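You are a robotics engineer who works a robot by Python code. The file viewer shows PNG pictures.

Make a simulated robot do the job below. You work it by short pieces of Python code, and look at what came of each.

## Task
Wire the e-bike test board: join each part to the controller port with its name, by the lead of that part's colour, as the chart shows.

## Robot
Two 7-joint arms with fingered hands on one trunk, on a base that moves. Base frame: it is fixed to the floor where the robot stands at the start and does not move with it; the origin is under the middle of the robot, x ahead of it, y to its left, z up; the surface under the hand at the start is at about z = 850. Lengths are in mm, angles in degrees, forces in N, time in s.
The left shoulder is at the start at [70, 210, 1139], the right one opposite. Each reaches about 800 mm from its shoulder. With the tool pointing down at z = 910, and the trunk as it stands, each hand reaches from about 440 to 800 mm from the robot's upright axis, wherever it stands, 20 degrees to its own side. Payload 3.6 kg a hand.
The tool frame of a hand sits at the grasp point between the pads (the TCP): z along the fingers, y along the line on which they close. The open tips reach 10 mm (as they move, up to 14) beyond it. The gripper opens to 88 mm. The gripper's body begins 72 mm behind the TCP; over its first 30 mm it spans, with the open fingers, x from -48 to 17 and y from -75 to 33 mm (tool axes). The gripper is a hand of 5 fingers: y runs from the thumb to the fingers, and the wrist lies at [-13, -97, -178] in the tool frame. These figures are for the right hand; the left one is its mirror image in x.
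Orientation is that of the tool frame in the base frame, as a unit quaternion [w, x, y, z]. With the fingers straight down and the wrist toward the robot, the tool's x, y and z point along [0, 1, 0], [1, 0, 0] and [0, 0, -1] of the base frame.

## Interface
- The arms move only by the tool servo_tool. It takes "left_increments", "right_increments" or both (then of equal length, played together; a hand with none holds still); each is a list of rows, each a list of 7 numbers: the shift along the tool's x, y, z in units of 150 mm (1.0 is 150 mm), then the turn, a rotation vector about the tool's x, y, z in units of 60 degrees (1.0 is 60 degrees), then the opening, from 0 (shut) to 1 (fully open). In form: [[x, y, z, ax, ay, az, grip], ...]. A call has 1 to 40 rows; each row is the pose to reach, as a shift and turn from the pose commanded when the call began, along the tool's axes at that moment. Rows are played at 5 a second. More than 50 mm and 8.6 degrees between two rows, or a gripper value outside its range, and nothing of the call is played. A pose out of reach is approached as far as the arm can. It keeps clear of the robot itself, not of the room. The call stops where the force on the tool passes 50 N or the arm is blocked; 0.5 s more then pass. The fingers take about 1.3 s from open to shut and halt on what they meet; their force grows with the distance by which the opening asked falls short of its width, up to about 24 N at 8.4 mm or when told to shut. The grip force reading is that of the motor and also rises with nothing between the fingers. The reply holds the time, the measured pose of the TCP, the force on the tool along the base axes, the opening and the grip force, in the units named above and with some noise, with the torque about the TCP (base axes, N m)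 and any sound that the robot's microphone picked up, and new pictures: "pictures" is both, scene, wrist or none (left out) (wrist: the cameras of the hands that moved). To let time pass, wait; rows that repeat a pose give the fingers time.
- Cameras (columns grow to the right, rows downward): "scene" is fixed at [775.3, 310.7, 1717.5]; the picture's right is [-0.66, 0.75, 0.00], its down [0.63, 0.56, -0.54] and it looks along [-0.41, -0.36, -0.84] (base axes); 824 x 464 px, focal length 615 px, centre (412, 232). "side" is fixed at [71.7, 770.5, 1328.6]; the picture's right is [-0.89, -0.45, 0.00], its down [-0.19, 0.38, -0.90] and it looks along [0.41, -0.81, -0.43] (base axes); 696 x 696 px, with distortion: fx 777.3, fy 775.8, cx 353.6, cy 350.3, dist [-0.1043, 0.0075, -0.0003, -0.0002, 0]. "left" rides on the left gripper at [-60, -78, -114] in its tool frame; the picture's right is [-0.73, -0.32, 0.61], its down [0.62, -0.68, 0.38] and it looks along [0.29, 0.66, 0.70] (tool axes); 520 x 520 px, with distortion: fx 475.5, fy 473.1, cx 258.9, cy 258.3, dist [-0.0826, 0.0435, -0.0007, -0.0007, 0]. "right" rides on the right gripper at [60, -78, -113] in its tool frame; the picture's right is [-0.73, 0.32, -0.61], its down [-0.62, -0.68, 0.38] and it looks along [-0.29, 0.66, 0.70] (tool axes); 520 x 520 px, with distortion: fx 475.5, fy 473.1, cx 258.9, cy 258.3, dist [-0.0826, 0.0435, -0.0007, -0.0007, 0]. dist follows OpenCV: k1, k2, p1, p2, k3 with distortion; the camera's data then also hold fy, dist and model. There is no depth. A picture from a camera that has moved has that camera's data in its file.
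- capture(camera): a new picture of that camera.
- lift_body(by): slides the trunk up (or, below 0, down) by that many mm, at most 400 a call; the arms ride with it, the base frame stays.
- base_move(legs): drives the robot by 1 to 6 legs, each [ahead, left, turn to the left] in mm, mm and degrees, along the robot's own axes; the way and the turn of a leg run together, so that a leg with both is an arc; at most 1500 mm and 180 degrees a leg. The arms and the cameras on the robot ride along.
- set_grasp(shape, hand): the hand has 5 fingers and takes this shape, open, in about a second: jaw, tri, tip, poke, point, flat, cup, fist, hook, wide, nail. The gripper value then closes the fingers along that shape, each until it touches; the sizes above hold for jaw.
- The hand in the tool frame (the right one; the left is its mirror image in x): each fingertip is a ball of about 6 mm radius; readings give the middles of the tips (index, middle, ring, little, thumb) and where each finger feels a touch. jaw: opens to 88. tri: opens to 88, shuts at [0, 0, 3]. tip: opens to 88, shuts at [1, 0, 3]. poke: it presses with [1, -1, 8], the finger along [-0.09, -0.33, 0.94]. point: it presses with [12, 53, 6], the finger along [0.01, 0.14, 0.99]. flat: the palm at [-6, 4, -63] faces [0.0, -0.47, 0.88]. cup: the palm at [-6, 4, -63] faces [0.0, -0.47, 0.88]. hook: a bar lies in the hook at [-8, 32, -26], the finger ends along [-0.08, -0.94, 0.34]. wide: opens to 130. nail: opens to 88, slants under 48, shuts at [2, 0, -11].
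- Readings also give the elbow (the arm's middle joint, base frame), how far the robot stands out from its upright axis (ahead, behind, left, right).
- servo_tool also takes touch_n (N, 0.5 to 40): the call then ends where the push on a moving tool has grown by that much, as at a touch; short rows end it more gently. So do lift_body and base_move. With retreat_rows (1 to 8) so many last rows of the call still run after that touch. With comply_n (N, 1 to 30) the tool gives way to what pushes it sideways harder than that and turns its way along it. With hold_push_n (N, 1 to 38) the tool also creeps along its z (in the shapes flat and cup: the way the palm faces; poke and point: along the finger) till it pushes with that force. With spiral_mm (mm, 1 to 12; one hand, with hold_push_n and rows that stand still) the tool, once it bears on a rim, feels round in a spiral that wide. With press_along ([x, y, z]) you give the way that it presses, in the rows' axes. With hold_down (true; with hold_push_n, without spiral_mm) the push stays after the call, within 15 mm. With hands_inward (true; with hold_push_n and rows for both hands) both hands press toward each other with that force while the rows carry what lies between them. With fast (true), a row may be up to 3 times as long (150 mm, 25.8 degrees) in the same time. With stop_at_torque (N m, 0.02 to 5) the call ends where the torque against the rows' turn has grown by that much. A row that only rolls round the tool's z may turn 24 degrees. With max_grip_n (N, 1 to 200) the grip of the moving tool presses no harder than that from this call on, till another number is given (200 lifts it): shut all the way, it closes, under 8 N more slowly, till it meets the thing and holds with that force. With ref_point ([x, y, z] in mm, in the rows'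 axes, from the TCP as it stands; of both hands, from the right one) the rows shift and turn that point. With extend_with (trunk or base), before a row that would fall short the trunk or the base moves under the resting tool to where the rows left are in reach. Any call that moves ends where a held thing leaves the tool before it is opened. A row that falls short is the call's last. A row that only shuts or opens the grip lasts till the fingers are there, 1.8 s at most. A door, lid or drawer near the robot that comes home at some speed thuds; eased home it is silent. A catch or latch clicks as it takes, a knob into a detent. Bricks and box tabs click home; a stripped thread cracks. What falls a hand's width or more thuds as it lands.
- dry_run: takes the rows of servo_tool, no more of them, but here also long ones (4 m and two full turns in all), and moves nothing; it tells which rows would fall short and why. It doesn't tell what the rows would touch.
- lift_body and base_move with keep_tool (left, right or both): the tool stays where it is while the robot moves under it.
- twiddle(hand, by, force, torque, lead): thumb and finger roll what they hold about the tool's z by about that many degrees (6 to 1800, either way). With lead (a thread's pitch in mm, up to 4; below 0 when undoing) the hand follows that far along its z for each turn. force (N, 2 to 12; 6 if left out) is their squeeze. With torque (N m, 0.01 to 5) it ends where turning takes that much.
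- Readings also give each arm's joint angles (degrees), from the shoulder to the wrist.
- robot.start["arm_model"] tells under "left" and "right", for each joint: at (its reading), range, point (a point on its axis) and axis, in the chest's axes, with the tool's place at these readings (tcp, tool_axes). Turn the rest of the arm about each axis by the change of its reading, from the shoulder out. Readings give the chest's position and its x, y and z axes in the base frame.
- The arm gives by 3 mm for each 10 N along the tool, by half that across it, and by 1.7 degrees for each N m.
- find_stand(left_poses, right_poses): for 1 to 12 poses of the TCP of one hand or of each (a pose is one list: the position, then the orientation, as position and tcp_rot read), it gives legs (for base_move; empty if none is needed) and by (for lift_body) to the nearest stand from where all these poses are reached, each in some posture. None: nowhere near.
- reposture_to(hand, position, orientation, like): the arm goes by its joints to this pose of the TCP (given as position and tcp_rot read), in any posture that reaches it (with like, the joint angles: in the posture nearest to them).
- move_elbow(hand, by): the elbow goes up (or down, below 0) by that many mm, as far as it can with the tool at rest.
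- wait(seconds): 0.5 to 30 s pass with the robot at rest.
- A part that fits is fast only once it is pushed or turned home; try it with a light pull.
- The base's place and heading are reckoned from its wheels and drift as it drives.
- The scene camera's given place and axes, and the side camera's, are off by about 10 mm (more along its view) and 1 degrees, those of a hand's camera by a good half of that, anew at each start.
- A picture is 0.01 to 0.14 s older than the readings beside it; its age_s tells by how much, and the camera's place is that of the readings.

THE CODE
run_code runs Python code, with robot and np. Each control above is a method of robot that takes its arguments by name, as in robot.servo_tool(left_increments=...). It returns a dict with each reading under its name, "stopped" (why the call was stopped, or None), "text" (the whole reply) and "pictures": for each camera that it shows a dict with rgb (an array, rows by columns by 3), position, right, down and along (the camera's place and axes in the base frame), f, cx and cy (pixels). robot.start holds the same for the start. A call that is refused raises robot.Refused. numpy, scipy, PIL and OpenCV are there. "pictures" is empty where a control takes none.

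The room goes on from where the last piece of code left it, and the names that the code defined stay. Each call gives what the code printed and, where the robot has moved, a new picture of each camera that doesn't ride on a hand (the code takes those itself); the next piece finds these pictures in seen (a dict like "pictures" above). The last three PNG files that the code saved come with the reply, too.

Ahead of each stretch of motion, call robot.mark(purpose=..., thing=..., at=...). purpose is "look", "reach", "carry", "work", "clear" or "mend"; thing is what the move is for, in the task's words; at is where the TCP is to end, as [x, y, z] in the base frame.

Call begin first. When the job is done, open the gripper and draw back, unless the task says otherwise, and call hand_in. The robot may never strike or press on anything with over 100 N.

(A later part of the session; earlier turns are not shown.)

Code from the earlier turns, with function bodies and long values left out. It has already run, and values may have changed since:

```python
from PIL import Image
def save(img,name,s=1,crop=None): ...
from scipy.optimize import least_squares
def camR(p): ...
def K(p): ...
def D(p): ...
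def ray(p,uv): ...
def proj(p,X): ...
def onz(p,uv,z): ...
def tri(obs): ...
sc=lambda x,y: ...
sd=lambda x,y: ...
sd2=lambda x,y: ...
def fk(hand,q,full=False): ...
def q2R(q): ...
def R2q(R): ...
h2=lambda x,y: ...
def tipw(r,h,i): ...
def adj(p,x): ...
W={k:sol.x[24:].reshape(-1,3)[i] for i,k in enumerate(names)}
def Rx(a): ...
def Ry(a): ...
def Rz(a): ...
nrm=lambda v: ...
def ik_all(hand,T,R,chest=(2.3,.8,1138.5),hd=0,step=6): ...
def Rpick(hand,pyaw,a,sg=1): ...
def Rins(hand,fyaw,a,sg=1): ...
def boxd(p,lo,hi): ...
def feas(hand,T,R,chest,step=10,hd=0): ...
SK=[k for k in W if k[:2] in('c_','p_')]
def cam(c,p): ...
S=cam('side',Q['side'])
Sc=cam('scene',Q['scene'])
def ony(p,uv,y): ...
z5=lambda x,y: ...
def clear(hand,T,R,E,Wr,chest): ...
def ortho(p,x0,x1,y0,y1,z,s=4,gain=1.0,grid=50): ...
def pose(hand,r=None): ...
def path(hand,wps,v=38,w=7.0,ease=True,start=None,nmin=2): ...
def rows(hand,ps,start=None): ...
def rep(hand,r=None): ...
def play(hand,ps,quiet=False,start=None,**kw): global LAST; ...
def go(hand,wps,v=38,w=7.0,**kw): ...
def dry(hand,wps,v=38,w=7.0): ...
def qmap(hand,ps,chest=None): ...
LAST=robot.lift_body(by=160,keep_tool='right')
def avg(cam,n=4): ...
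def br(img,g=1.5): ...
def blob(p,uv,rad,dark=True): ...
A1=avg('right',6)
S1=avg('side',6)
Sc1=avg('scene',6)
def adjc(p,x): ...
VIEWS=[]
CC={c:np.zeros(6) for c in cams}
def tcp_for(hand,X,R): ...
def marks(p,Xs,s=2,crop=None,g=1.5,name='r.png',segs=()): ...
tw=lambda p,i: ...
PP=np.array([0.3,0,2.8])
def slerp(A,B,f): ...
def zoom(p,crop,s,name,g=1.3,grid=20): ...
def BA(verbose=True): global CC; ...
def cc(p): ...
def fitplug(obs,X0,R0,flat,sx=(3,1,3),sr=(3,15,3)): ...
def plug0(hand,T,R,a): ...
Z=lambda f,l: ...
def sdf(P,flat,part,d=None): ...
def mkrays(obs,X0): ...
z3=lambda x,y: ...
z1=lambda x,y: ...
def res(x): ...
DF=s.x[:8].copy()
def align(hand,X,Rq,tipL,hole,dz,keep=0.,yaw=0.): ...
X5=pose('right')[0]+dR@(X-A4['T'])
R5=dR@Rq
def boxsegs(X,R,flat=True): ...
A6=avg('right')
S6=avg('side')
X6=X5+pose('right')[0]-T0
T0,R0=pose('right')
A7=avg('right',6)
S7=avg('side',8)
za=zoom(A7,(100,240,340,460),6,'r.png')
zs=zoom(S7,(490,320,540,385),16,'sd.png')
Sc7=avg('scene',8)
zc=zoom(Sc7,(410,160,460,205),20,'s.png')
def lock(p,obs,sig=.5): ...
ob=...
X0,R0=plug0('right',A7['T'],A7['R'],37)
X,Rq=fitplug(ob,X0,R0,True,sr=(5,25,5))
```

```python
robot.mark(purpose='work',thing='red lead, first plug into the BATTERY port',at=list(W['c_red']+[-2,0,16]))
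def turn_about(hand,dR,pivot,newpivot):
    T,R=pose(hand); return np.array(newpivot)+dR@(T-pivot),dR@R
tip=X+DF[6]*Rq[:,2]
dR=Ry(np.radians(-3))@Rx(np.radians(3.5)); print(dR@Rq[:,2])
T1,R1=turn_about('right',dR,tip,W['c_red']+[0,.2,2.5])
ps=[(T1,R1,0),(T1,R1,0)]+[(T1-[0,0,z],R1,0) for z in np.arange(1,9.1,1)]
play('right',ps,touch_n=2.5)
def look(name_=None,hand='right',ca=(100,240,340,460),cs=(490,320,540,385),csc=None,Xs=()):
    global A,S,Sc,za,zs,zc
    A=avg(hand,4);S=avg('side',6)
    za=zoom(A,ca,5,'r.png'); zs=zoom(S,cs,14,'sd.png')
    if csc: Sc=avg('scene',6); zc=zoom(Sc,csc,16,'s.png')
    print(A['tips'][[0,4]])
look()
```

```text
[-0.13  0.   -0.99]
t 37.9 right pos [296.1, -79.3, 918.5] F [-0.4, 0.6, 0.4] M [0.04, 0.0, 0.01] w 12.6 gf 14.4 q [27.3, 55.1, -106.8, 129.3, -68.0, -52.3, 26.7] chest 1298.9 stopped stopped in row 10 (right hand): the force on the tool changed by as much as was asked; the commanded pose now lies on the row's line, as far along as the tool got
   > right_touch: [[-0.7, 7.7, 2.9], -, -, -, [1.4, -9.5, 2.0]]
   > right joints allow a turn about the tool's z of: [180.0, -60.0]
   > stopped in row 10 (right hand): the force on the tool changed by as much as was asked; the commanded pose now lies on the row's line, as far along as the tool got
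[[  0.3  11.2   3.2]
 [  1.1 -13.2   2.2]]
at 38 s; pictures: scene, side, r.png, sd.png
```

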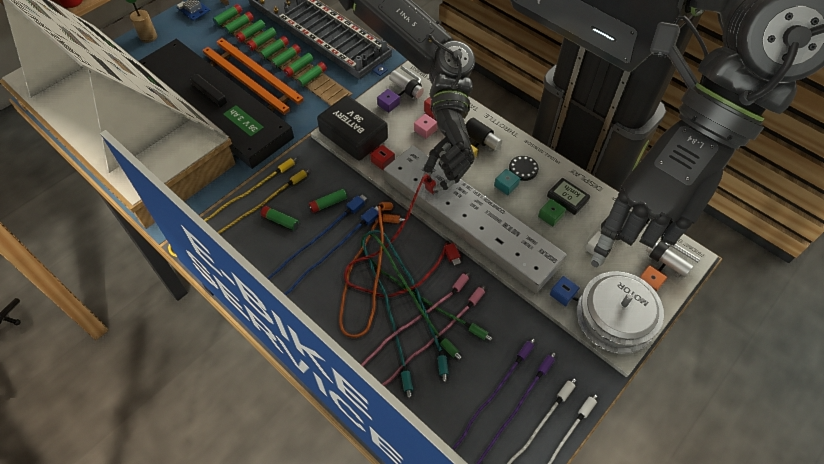

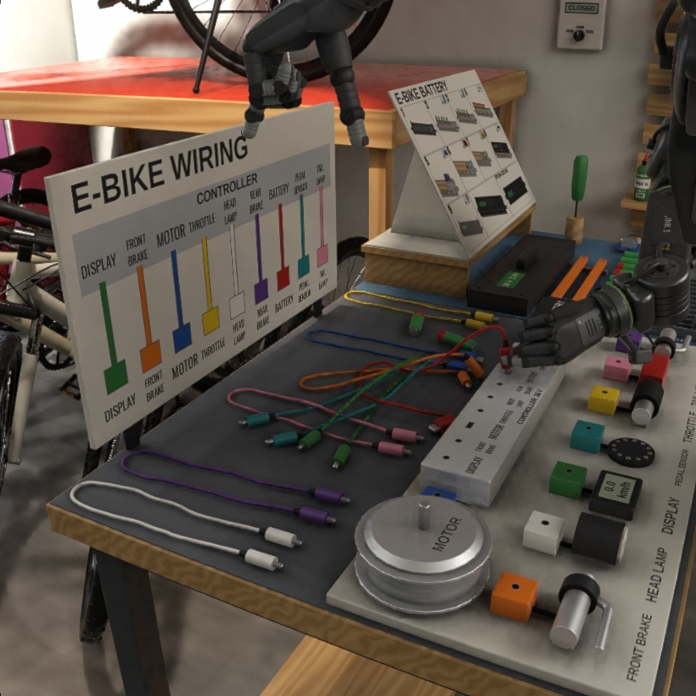

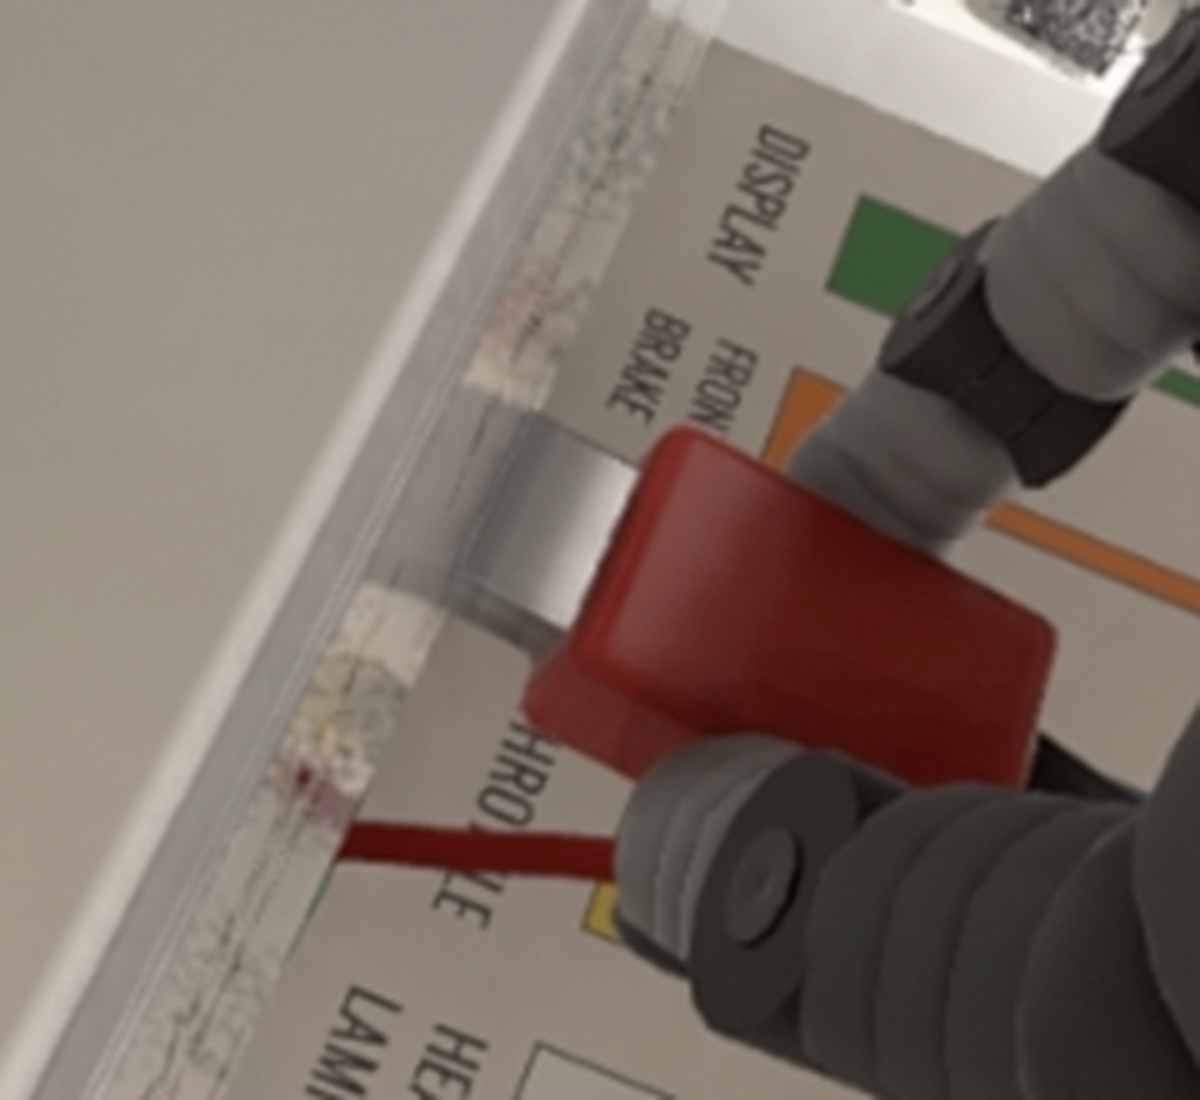

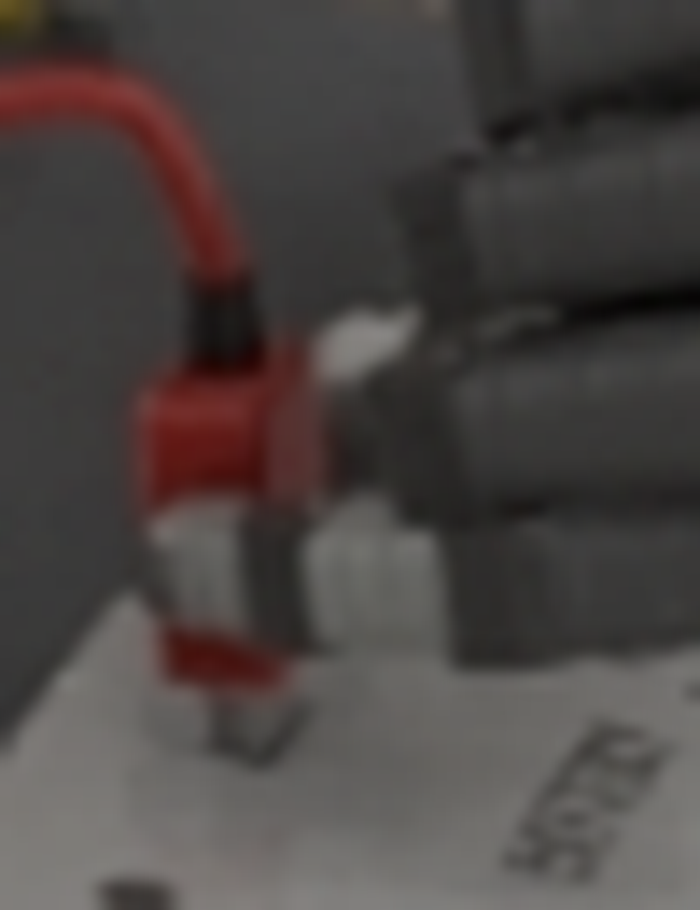

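```python
Sc=avg('scene',6)
cp=cc(A)['position']; print('cam',A['position'],cp)
s0=cc(VIEWS[0]); d0=cc(VIEWS[1])
for uv in [(377,137),(484,207),(443,238),(337,167)]: print(onz(s0,sc(*uv),884))
print(onz(s0,sc(445,275),860))
marks(S,[A['position']],8,(560,290,696,420),name='sd.png')
marks(Sc,[A['position']],8,(380,60,520,200),name='s.png')
a=marks(S1,[A1['position']],10,(395,165,465,235),name=None); b=marks(Sc1,[A1['position']],10,(320,110,390,180),name=None)
Image.fromarray(np.hstack([a,b])).save('r.png')
```

```text
cam [ 165.9 -156.7  907.2] [ 170.82 -147.73  902.67]
[ 112.54 -233.6   884.  ]
[ 112.49 -167.11  884.  ]
[ 140.3  -168.37  884.  ]
[ 140.13 -234.34  884.  ]
[ 139.35 -166.05  860.  ]
at 38 s; pictures: sd.png, s.png, r.png
```

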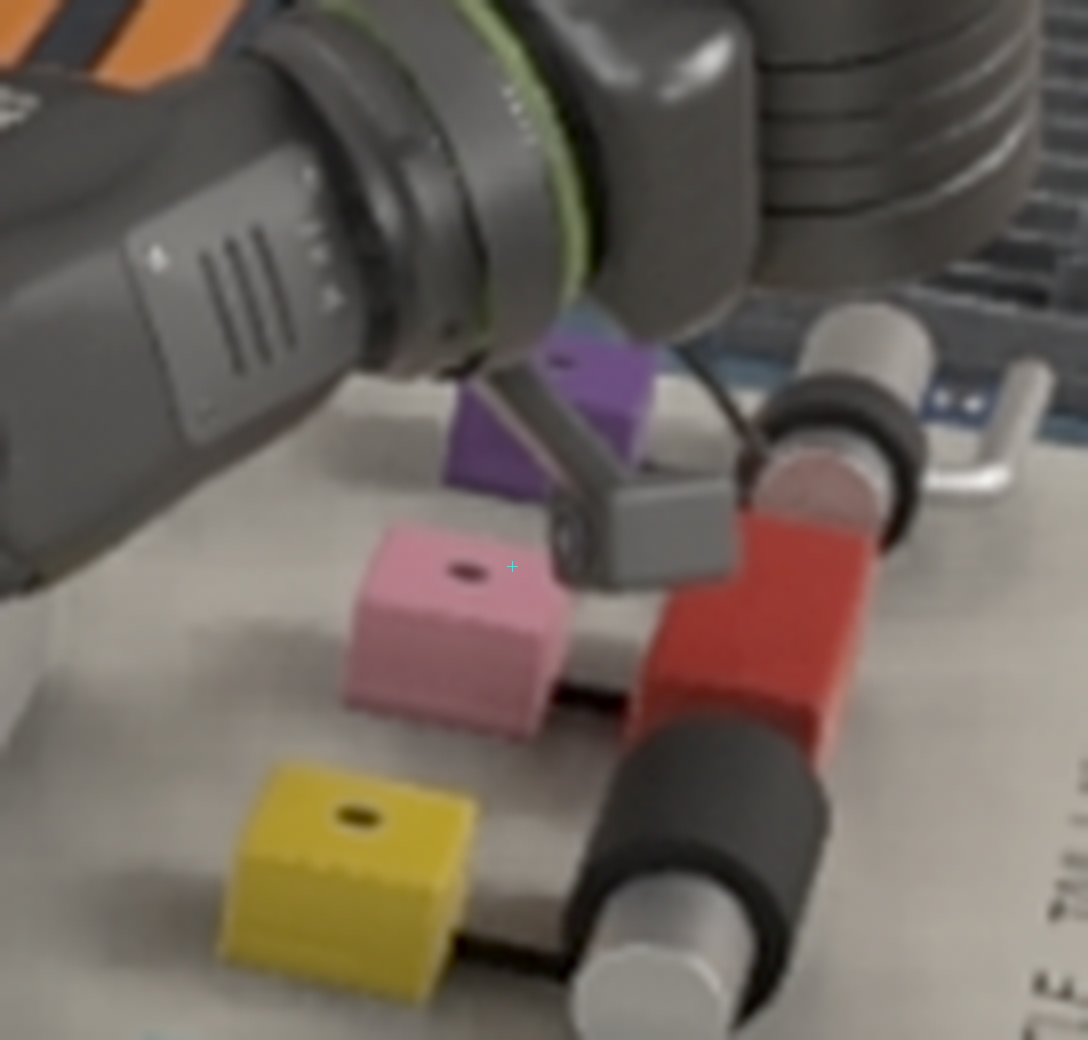

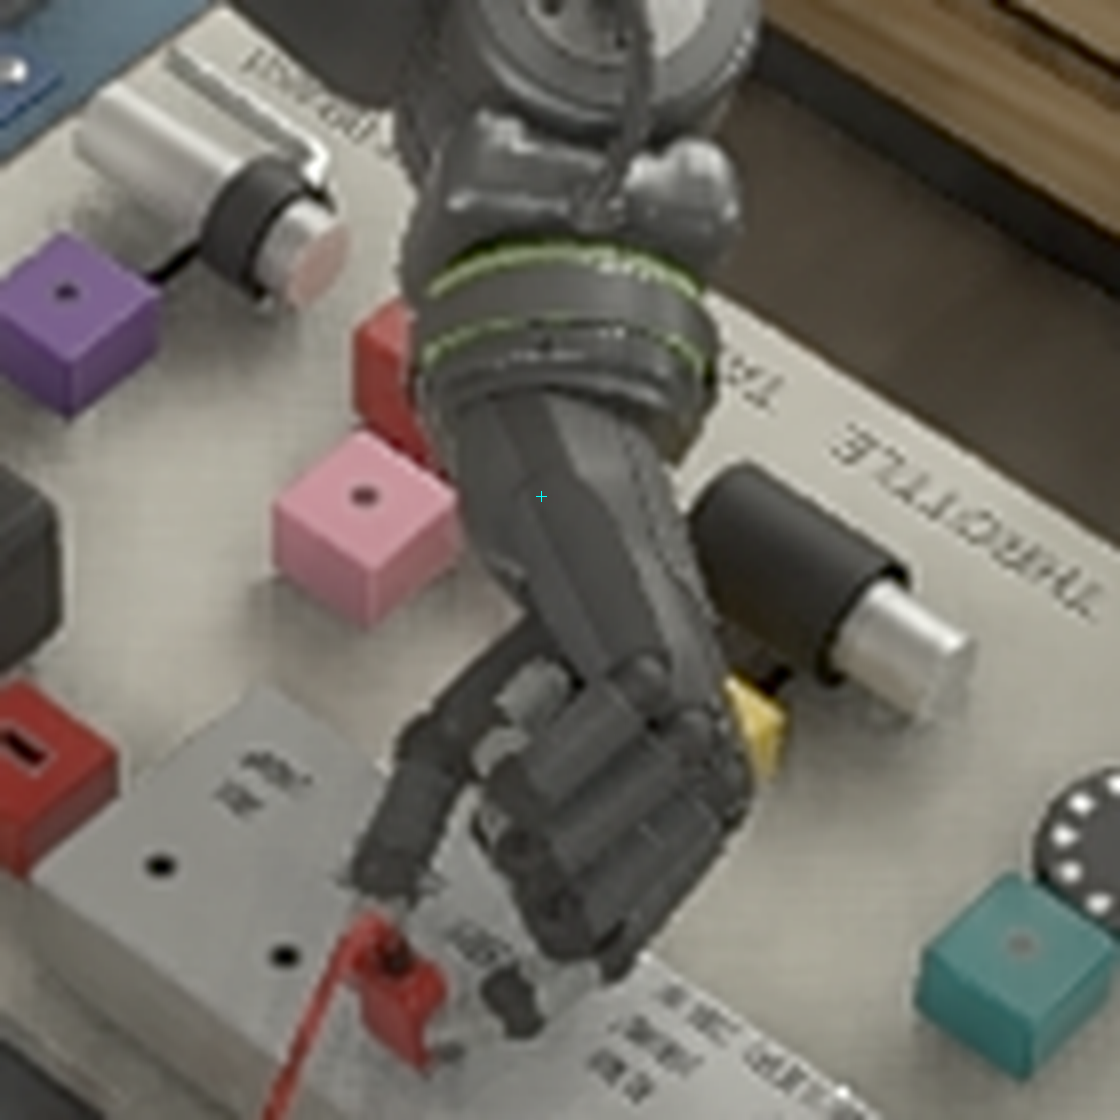

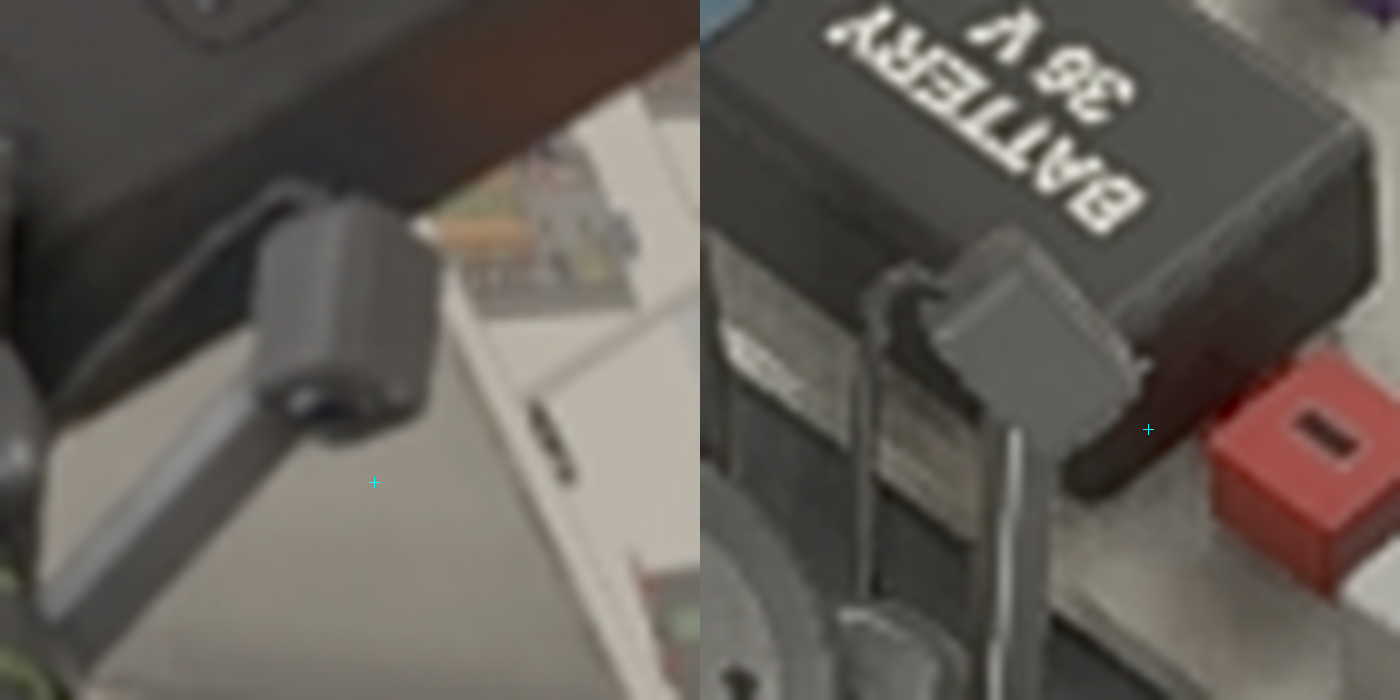

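```python
T0,R0=pose('right')
ps=[(T0+d,R0,0) for d in ([-1.5,0,-1],[-3,0,-2.2],[-3.6,0,-3.7],[-4.1,0,-5.2],[-4.5,0,-6.7],[-4.9,0,-8.2],[-5.2,0,-9.7],[-5.5,0,-11])]
play('right',ps,touch_n=12)
look()
```

```text
t 40.2 right pos [289.7, -79.3, 913.1] F [1.6, 0.6, 5.8] M [-0.01, -0.05, 0.03] w 10.7 gf 23.8 q [26.1, 54.6, -106.9, 128.4, -69.6, -52.7, 27.4] chest 1298.9 stopped stopped in row 8 (right hand): the force on the tool changed by as much as was asked; the commanded pose now lies on the row's line, as far along as the tool got
   > right_touch: [[-0.1, 9.0, 3.0], -, -, -, [-0.2, -9.0, 2.6]]
   > right joints allow a turn about the tool's z of: [170.0, -60.0]
   > stopped in row 8 (right hand): the force on the tool changed by as much as was asked; the commanded pose now lies on the row's line, as far along as the tool got
[[  0.3  12.3   3.3]
 [ -0.1 -11.9   2.2]]
at 41 s; pictures: scene, side, r.png, sd.png
```

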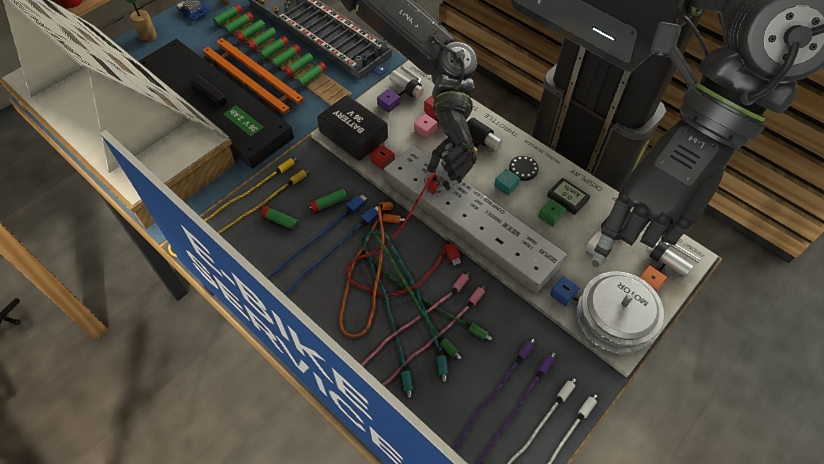

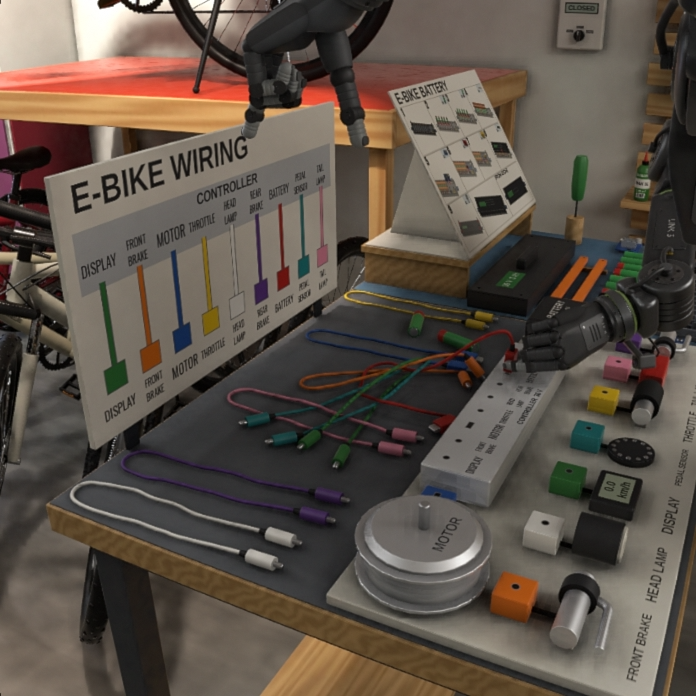

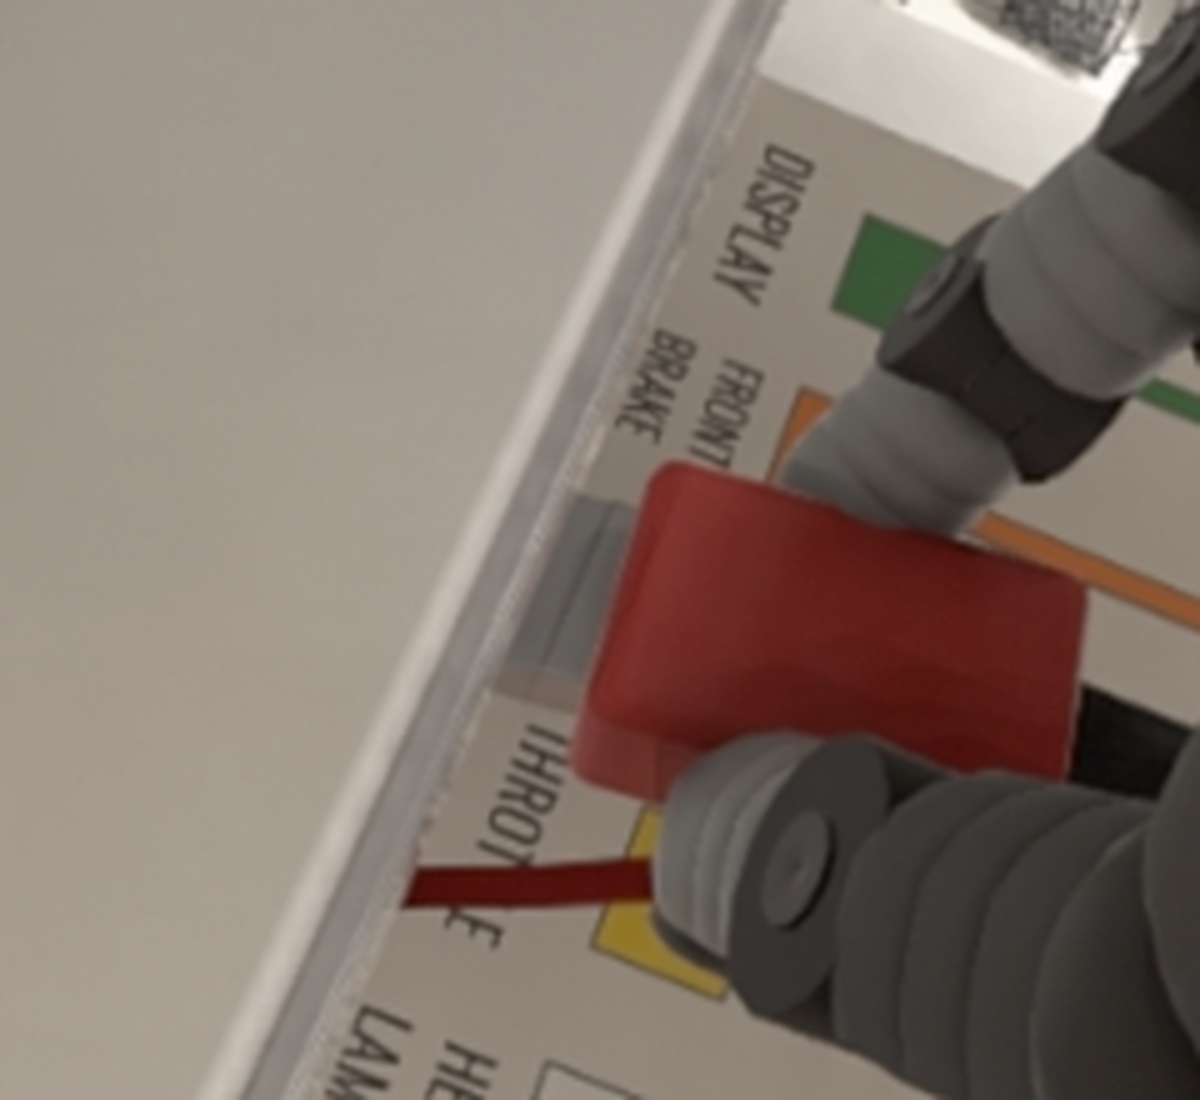

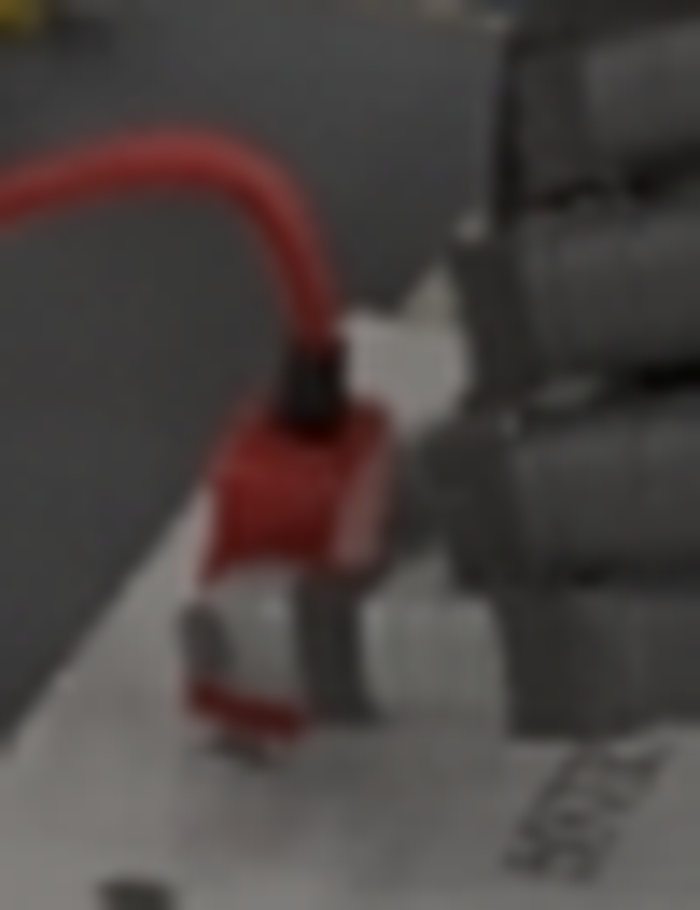

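```python
ob=[(A,'b',Z(za,[(675,460),(730,470),(780,486),(980,545),(1070,572),(1088,600),(1078,700),(1065,775),(650,480),(630,520),(585,690),(570,760),(590,785),(640,798)])),
 (A,'p',Z(za,[(600,500),(540,716)])),
 (S,'b',Z(zs,[(187,700),(200,580),(215,470),(255,400),(392,420),(385,560),(290,740)]))]
X0,R0=plug0('right',A['T'],A['R'],37)
X,Rq=fitplug(ob,X0,R0,True,sr=(8,25,5)); print(X,Rq[:,2],Rq[:,1],X+DF[6]*Rq[:,2],W['c_red'])
marks(A,[W[k] for k in SK],5,(100,240,340,460),g=1.3,segs=boxsegs(X,Rq))
_=marks(S,[W['c_red']],16,(490,320,540,385),g=1.3,name='sd.png',segs=boxsegs(X,Rq))
```

```text
fit [-1.5   0.81 -3.68  7.28 10.61 -1.82] res [-1.  -0.  -0.4 -0.2 -0.1 -1.5 -0.1 -0.7 -0.9  1.4 -0.9 -1.4 -1.1 -1.8  0.7  4.7  0.4  0.  -0.2 -0.8  0.2  1.9  1. ]
[292.75 -78.58 915.66] [ 0.05 -0.09 -0.99] [-0.01  1.   -0.09] [293.93 -80.75 892.7 ] [294.58 -80.43 896.55]
at 41 s; pictures: r.png, sd.png
```

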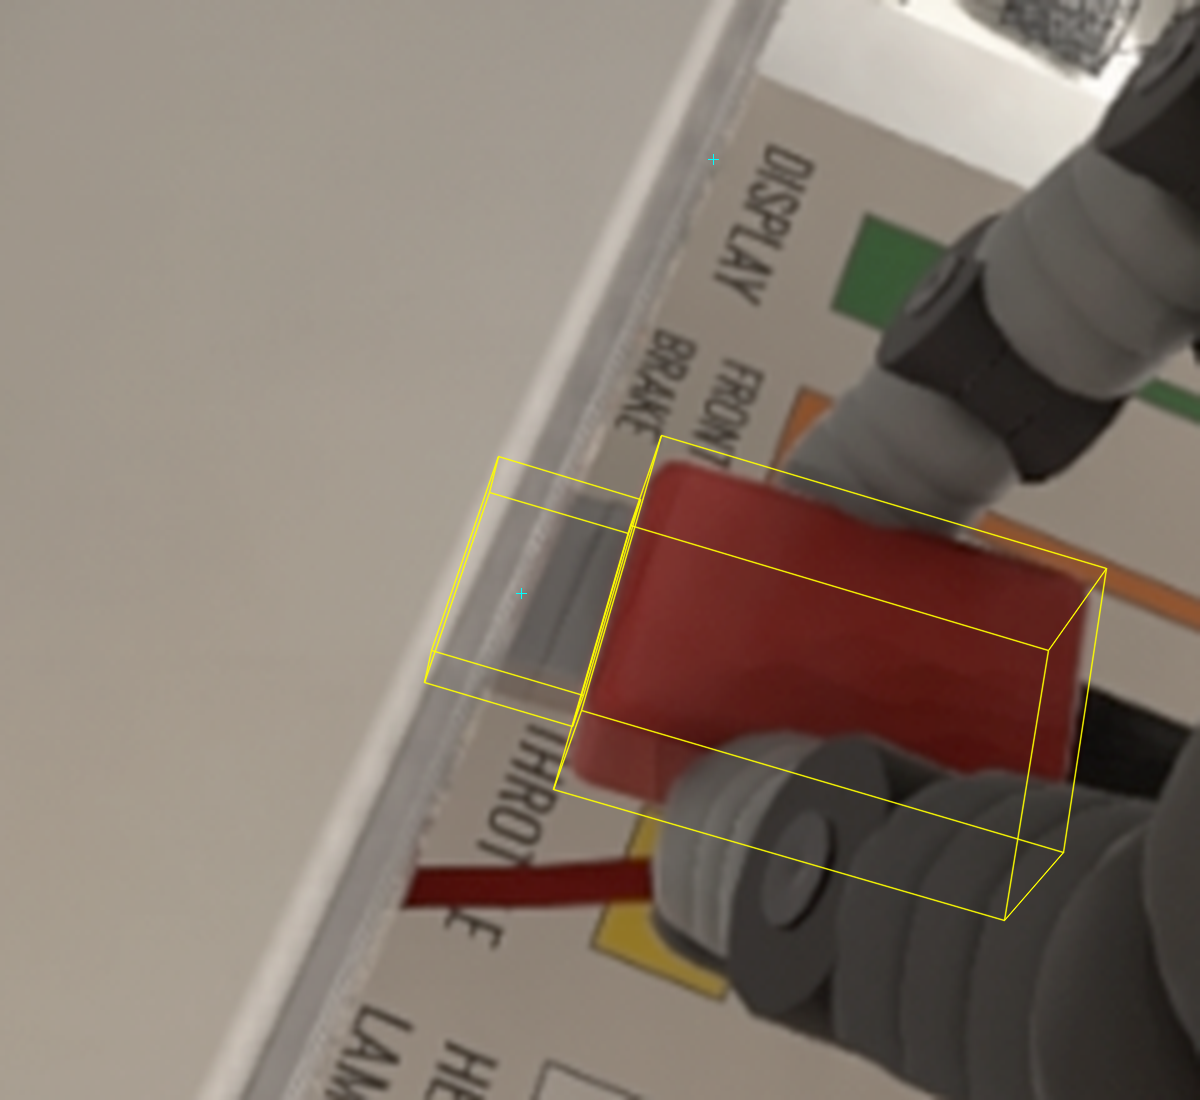

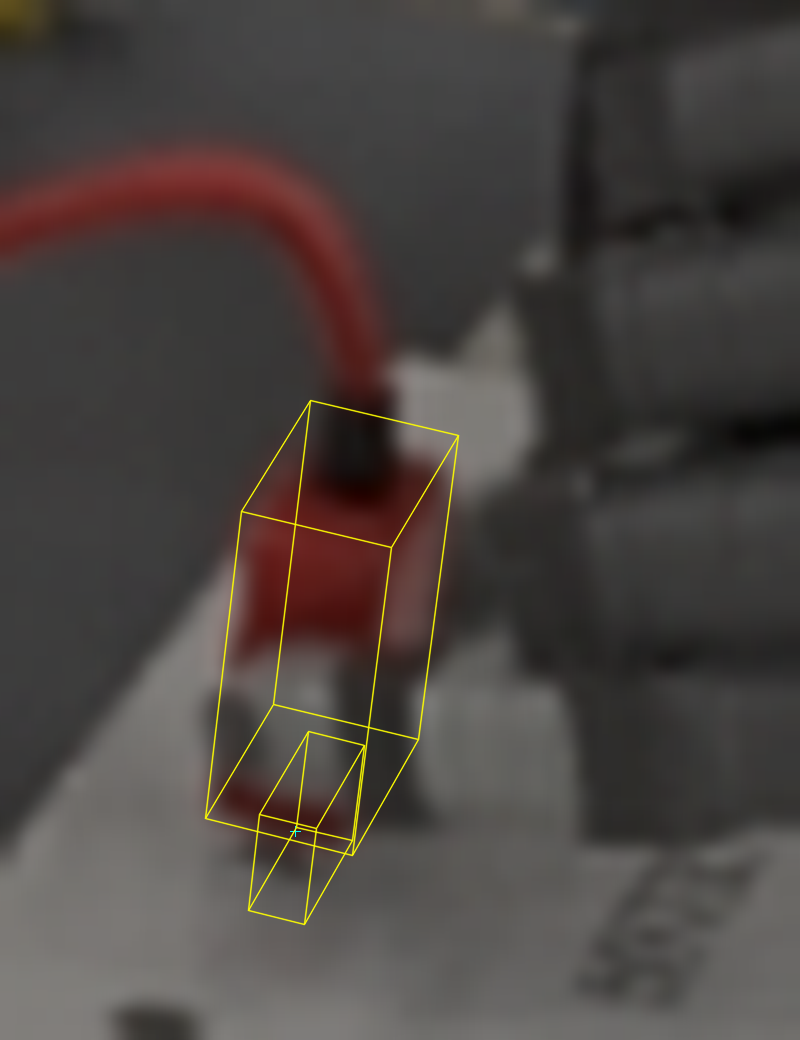

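```python
T0,R0=pose('right'); piv=T0+R0@PP
ps=[]
for f in (.35,.7,1,1,1,1,1,1):
    T,R=turn_about('right',Ry(np.radians(6*f)),piv,piv+np.array([1.0,-1.7,0])*f); ps.append((T,R,0))
play('right',ps,hold_push_n=14,press_along=list(R0.T@[0,0,-1]))
look()
```

```text
t 42.7 right pos [290.7, -81.3, 910.5] F [3.3, 1.5, 12.3] M [0.03, -0.13, 0.01] w 10.8 gf 23.6 q [27.9, 56.0, -106.1, 130.4, -61.5, -49.6, 26.2] chest 1298.2 stopped None
   > left_mean force: [0.0, -0.3, -0.02]
   > right_mean force: [2.07, 0.86, 9.92]
   > right_touch: [[0.1, 8.7, 3.3], -, -, -, [-0.3, -8.6, 2.7]]
   > right joints allow a turn about the tool's z of: [170.0, -70.0]
   > heard: snap
[[  0.3  12.3   3.3]
 [  0.1 -12.3   2.4]]
at 43 s; pictures: scene, side, r.png, sd.png
```

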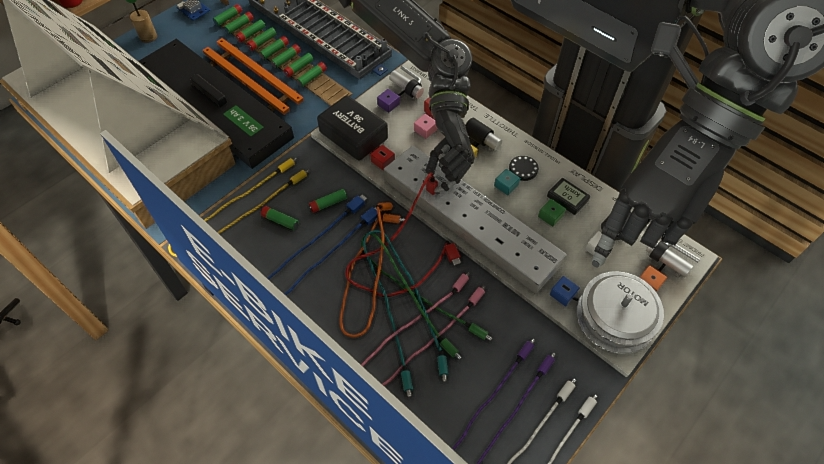

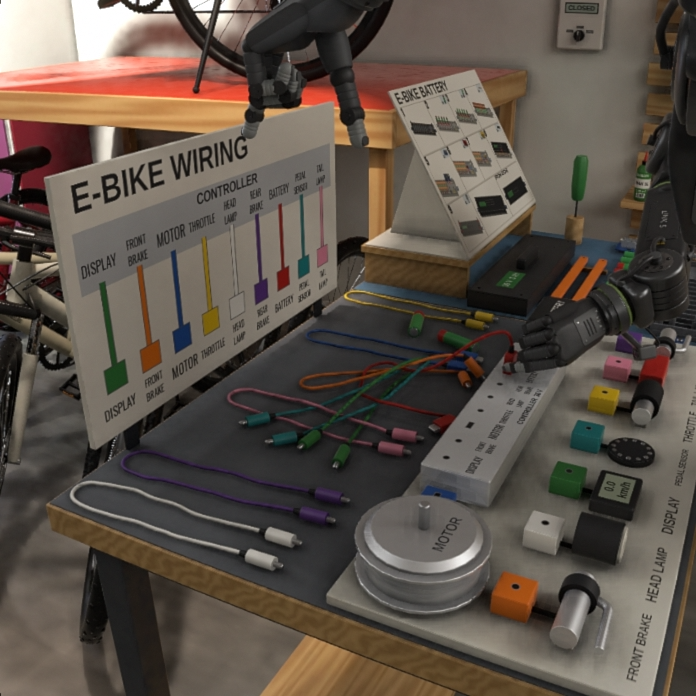

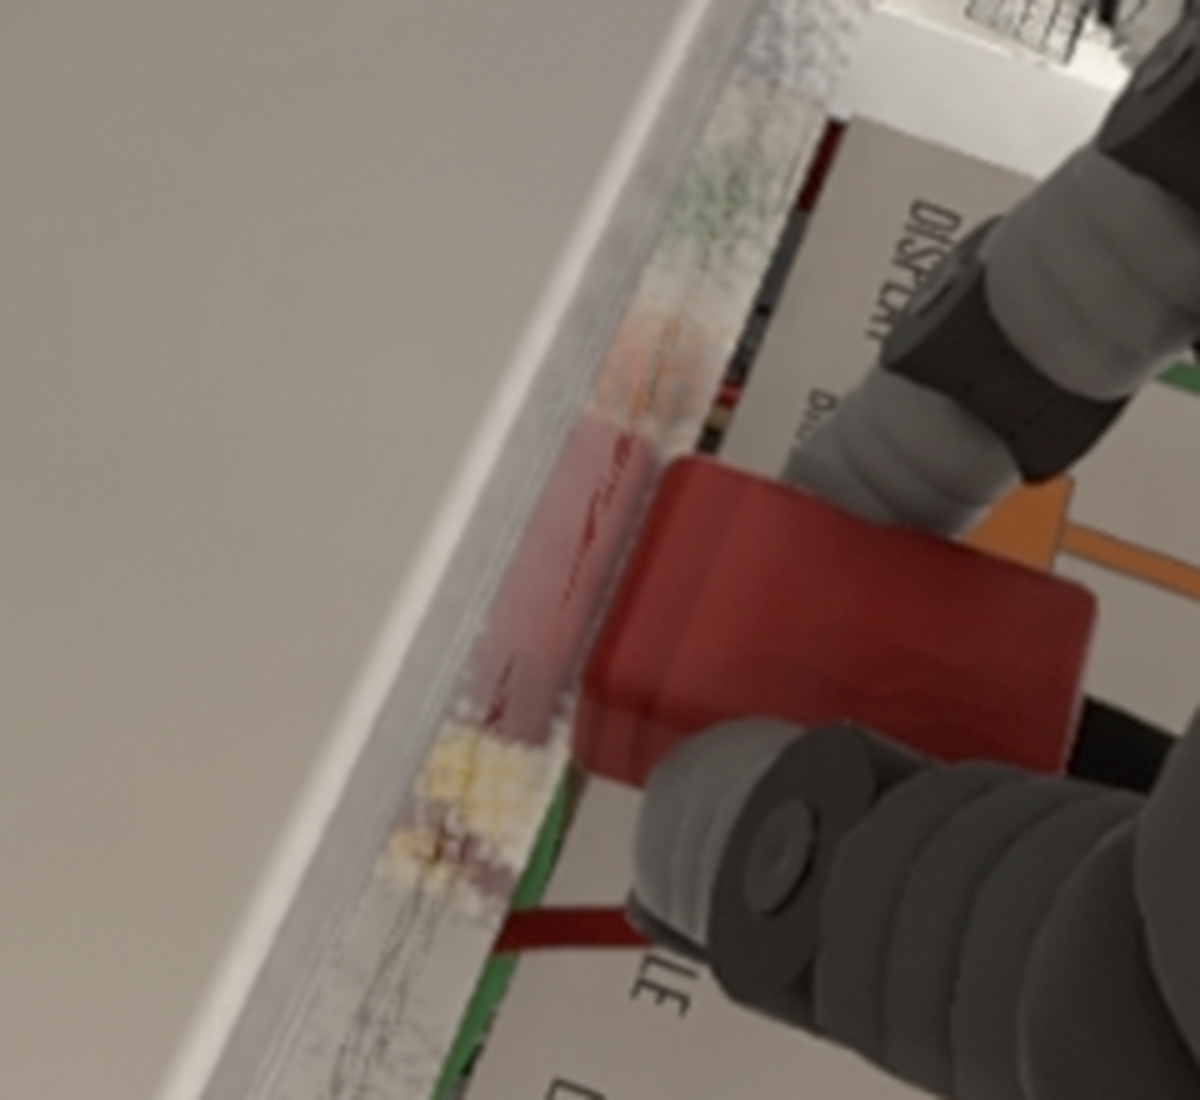

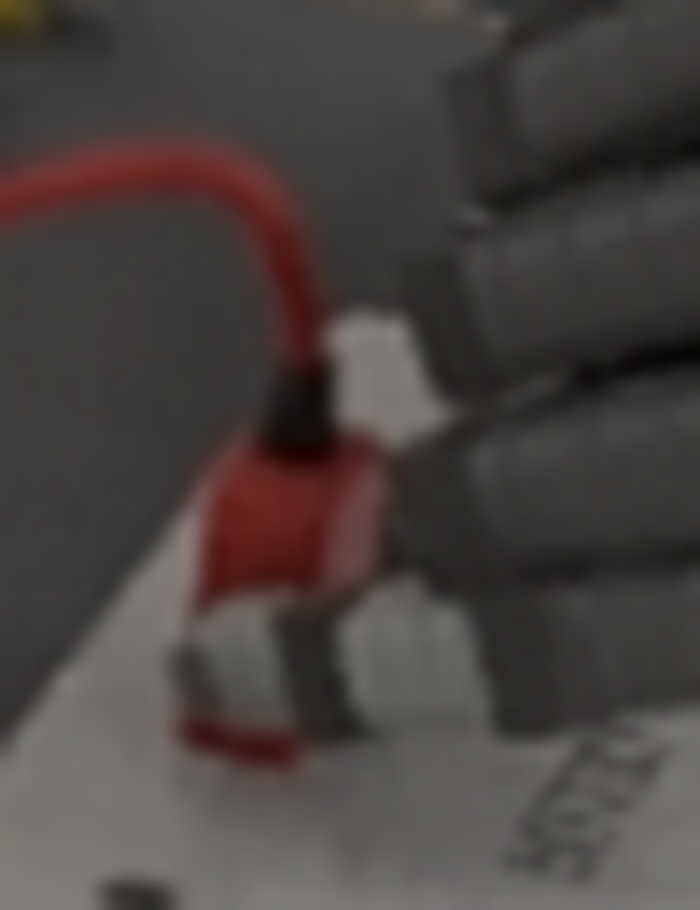

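```python
ob=[(A,'b',Z(za,[(695,453),(740,468),(785,486),(980,552),(1080,583),(1098,608),(1085,700),(1062,770),(665,472),(640,530),(590,645),(570,750),(590,775),(635,788)])),
 (S,'b',Z(zs,[(177,725),(195,580),(210,480),(255,428),(392,460),(380,560),(290,772),(220,760)]))]
X0,R0=plug0('right',A['T'],A['R'],37)
X,Rq=fitplug(ob,X0,R0,True,sx=(5,2,5),sr=(8,25,5)); print(X,Rq[:,2],Rq[:,1],X+DF[2]*Rq[:,2],W['c_red'])
Xs=W['c_red']+[0,0,DF[2]]; Rs=np.diag([-1,1,-1.])
marks(A,[W[k] for k in SK],5,(100,240,340,460),g=1.3,segs=boxsegs(Xs,Rs))
_=marks(S,[W['c_red']],16,(490,320,540,385),g=1.3,name='sd.png',segs=boxsegs(Xs,Rs))
```

```text
fit [-1.27  1.16 -2.96 -1.12  1.65 -0.68] res [ 0.3 -0.6 -1.4 -0.7  0.6 -2.8 -0.1 -0.3  0.3 -0.8 -2.7 -0.4 -0.6 -2.1 -0.6 -0.1  0.9 -1.   0.4  2.1  2.7  2.4]
[293.86 -80.19 912.01] [ 0.1   0.05 -0.99] [-0.01  1.    0.05] [295.33 -79.43 898.07] [294.58 -80.43 896.55]
at 43 s; pictures: r.png, sd.png
```

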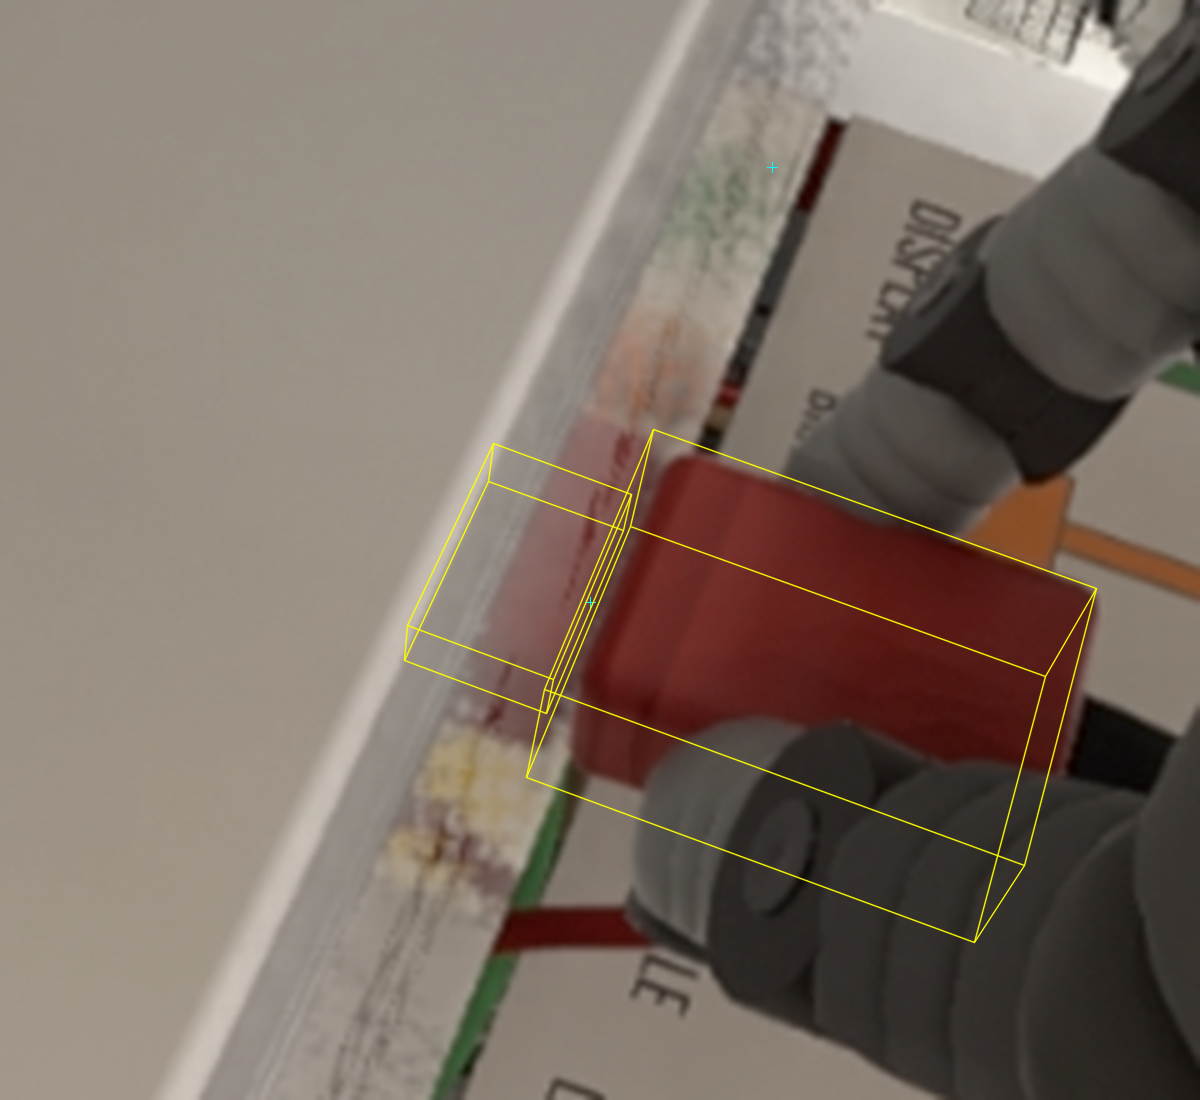

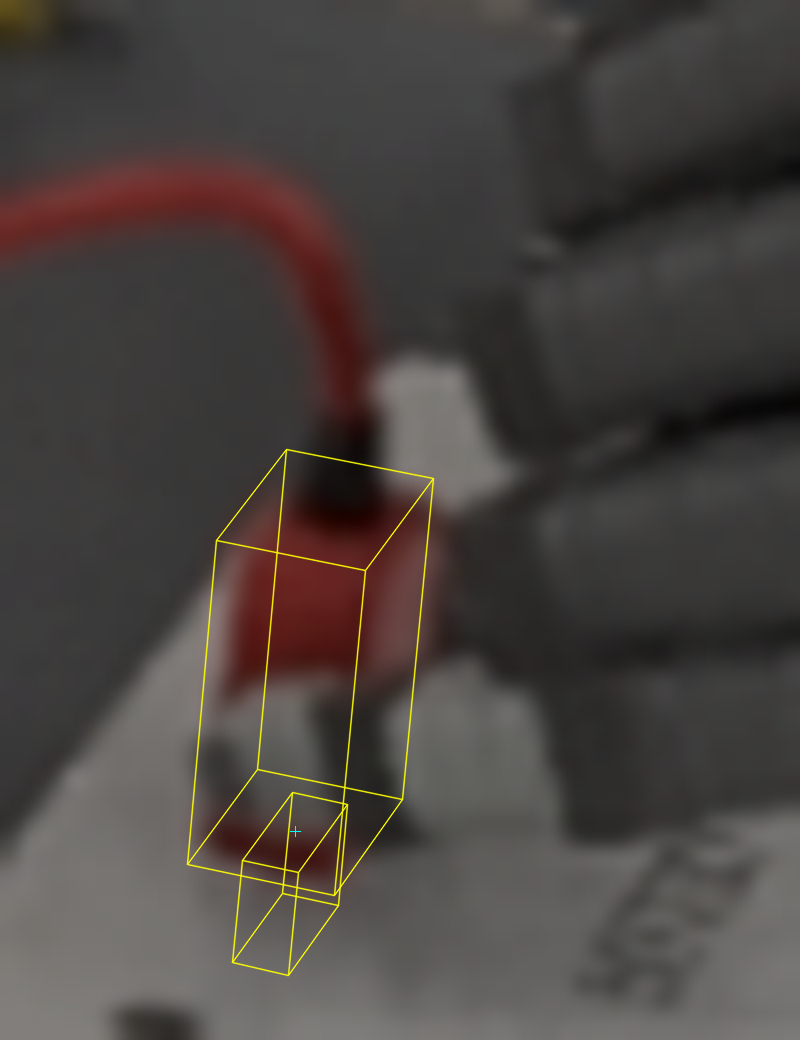

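```python
T0,R0=pose('right')
play('right',[(T0+np.array([2.2,.6,0])*f,R0,0) for f in(.5,1,1,1,1)],hold_push_n=16,press_along=list(R0.T@[0,0,-1]))
look()
marks(A,[W[k] for k in SK],5,(100,240,340,460),g=1.3,segs=boxsegs(Xs,Rs))
_=marks(S,[W['c_red']],16,(490,320,540,385),g=1.3,name='sd.png',segs=boxsegs(Xs,Rs))
```

```text
t 43.8 right pos [289.9, -80.3, 908.4] F [-0.2, -2.4, 16.2] M [-0.01, -0.07, -0.02] w 10.8 gf 24.1 q [27.9, 55.7, -106.0, 130.2, -61.3, -49.6, 26.2] chest 1298.7 stopped None
   > left_mean force: [0.06, 0.11, -0.35]
   > right_mean force: [1.1, -1.82, 14.62]
   > right_touch: [[0.2, 9.4, 2.7], -, -, -, [0.0, -9.7, 1.6]]
   > right joints allow a turn about the tool's z of: [180.0, -120.0]
[[  0.3  12.3   3.3]
 [  0.1 -12.3   2.4]]
at 44 s; pictures: scene, side, r.png, sd.png
```

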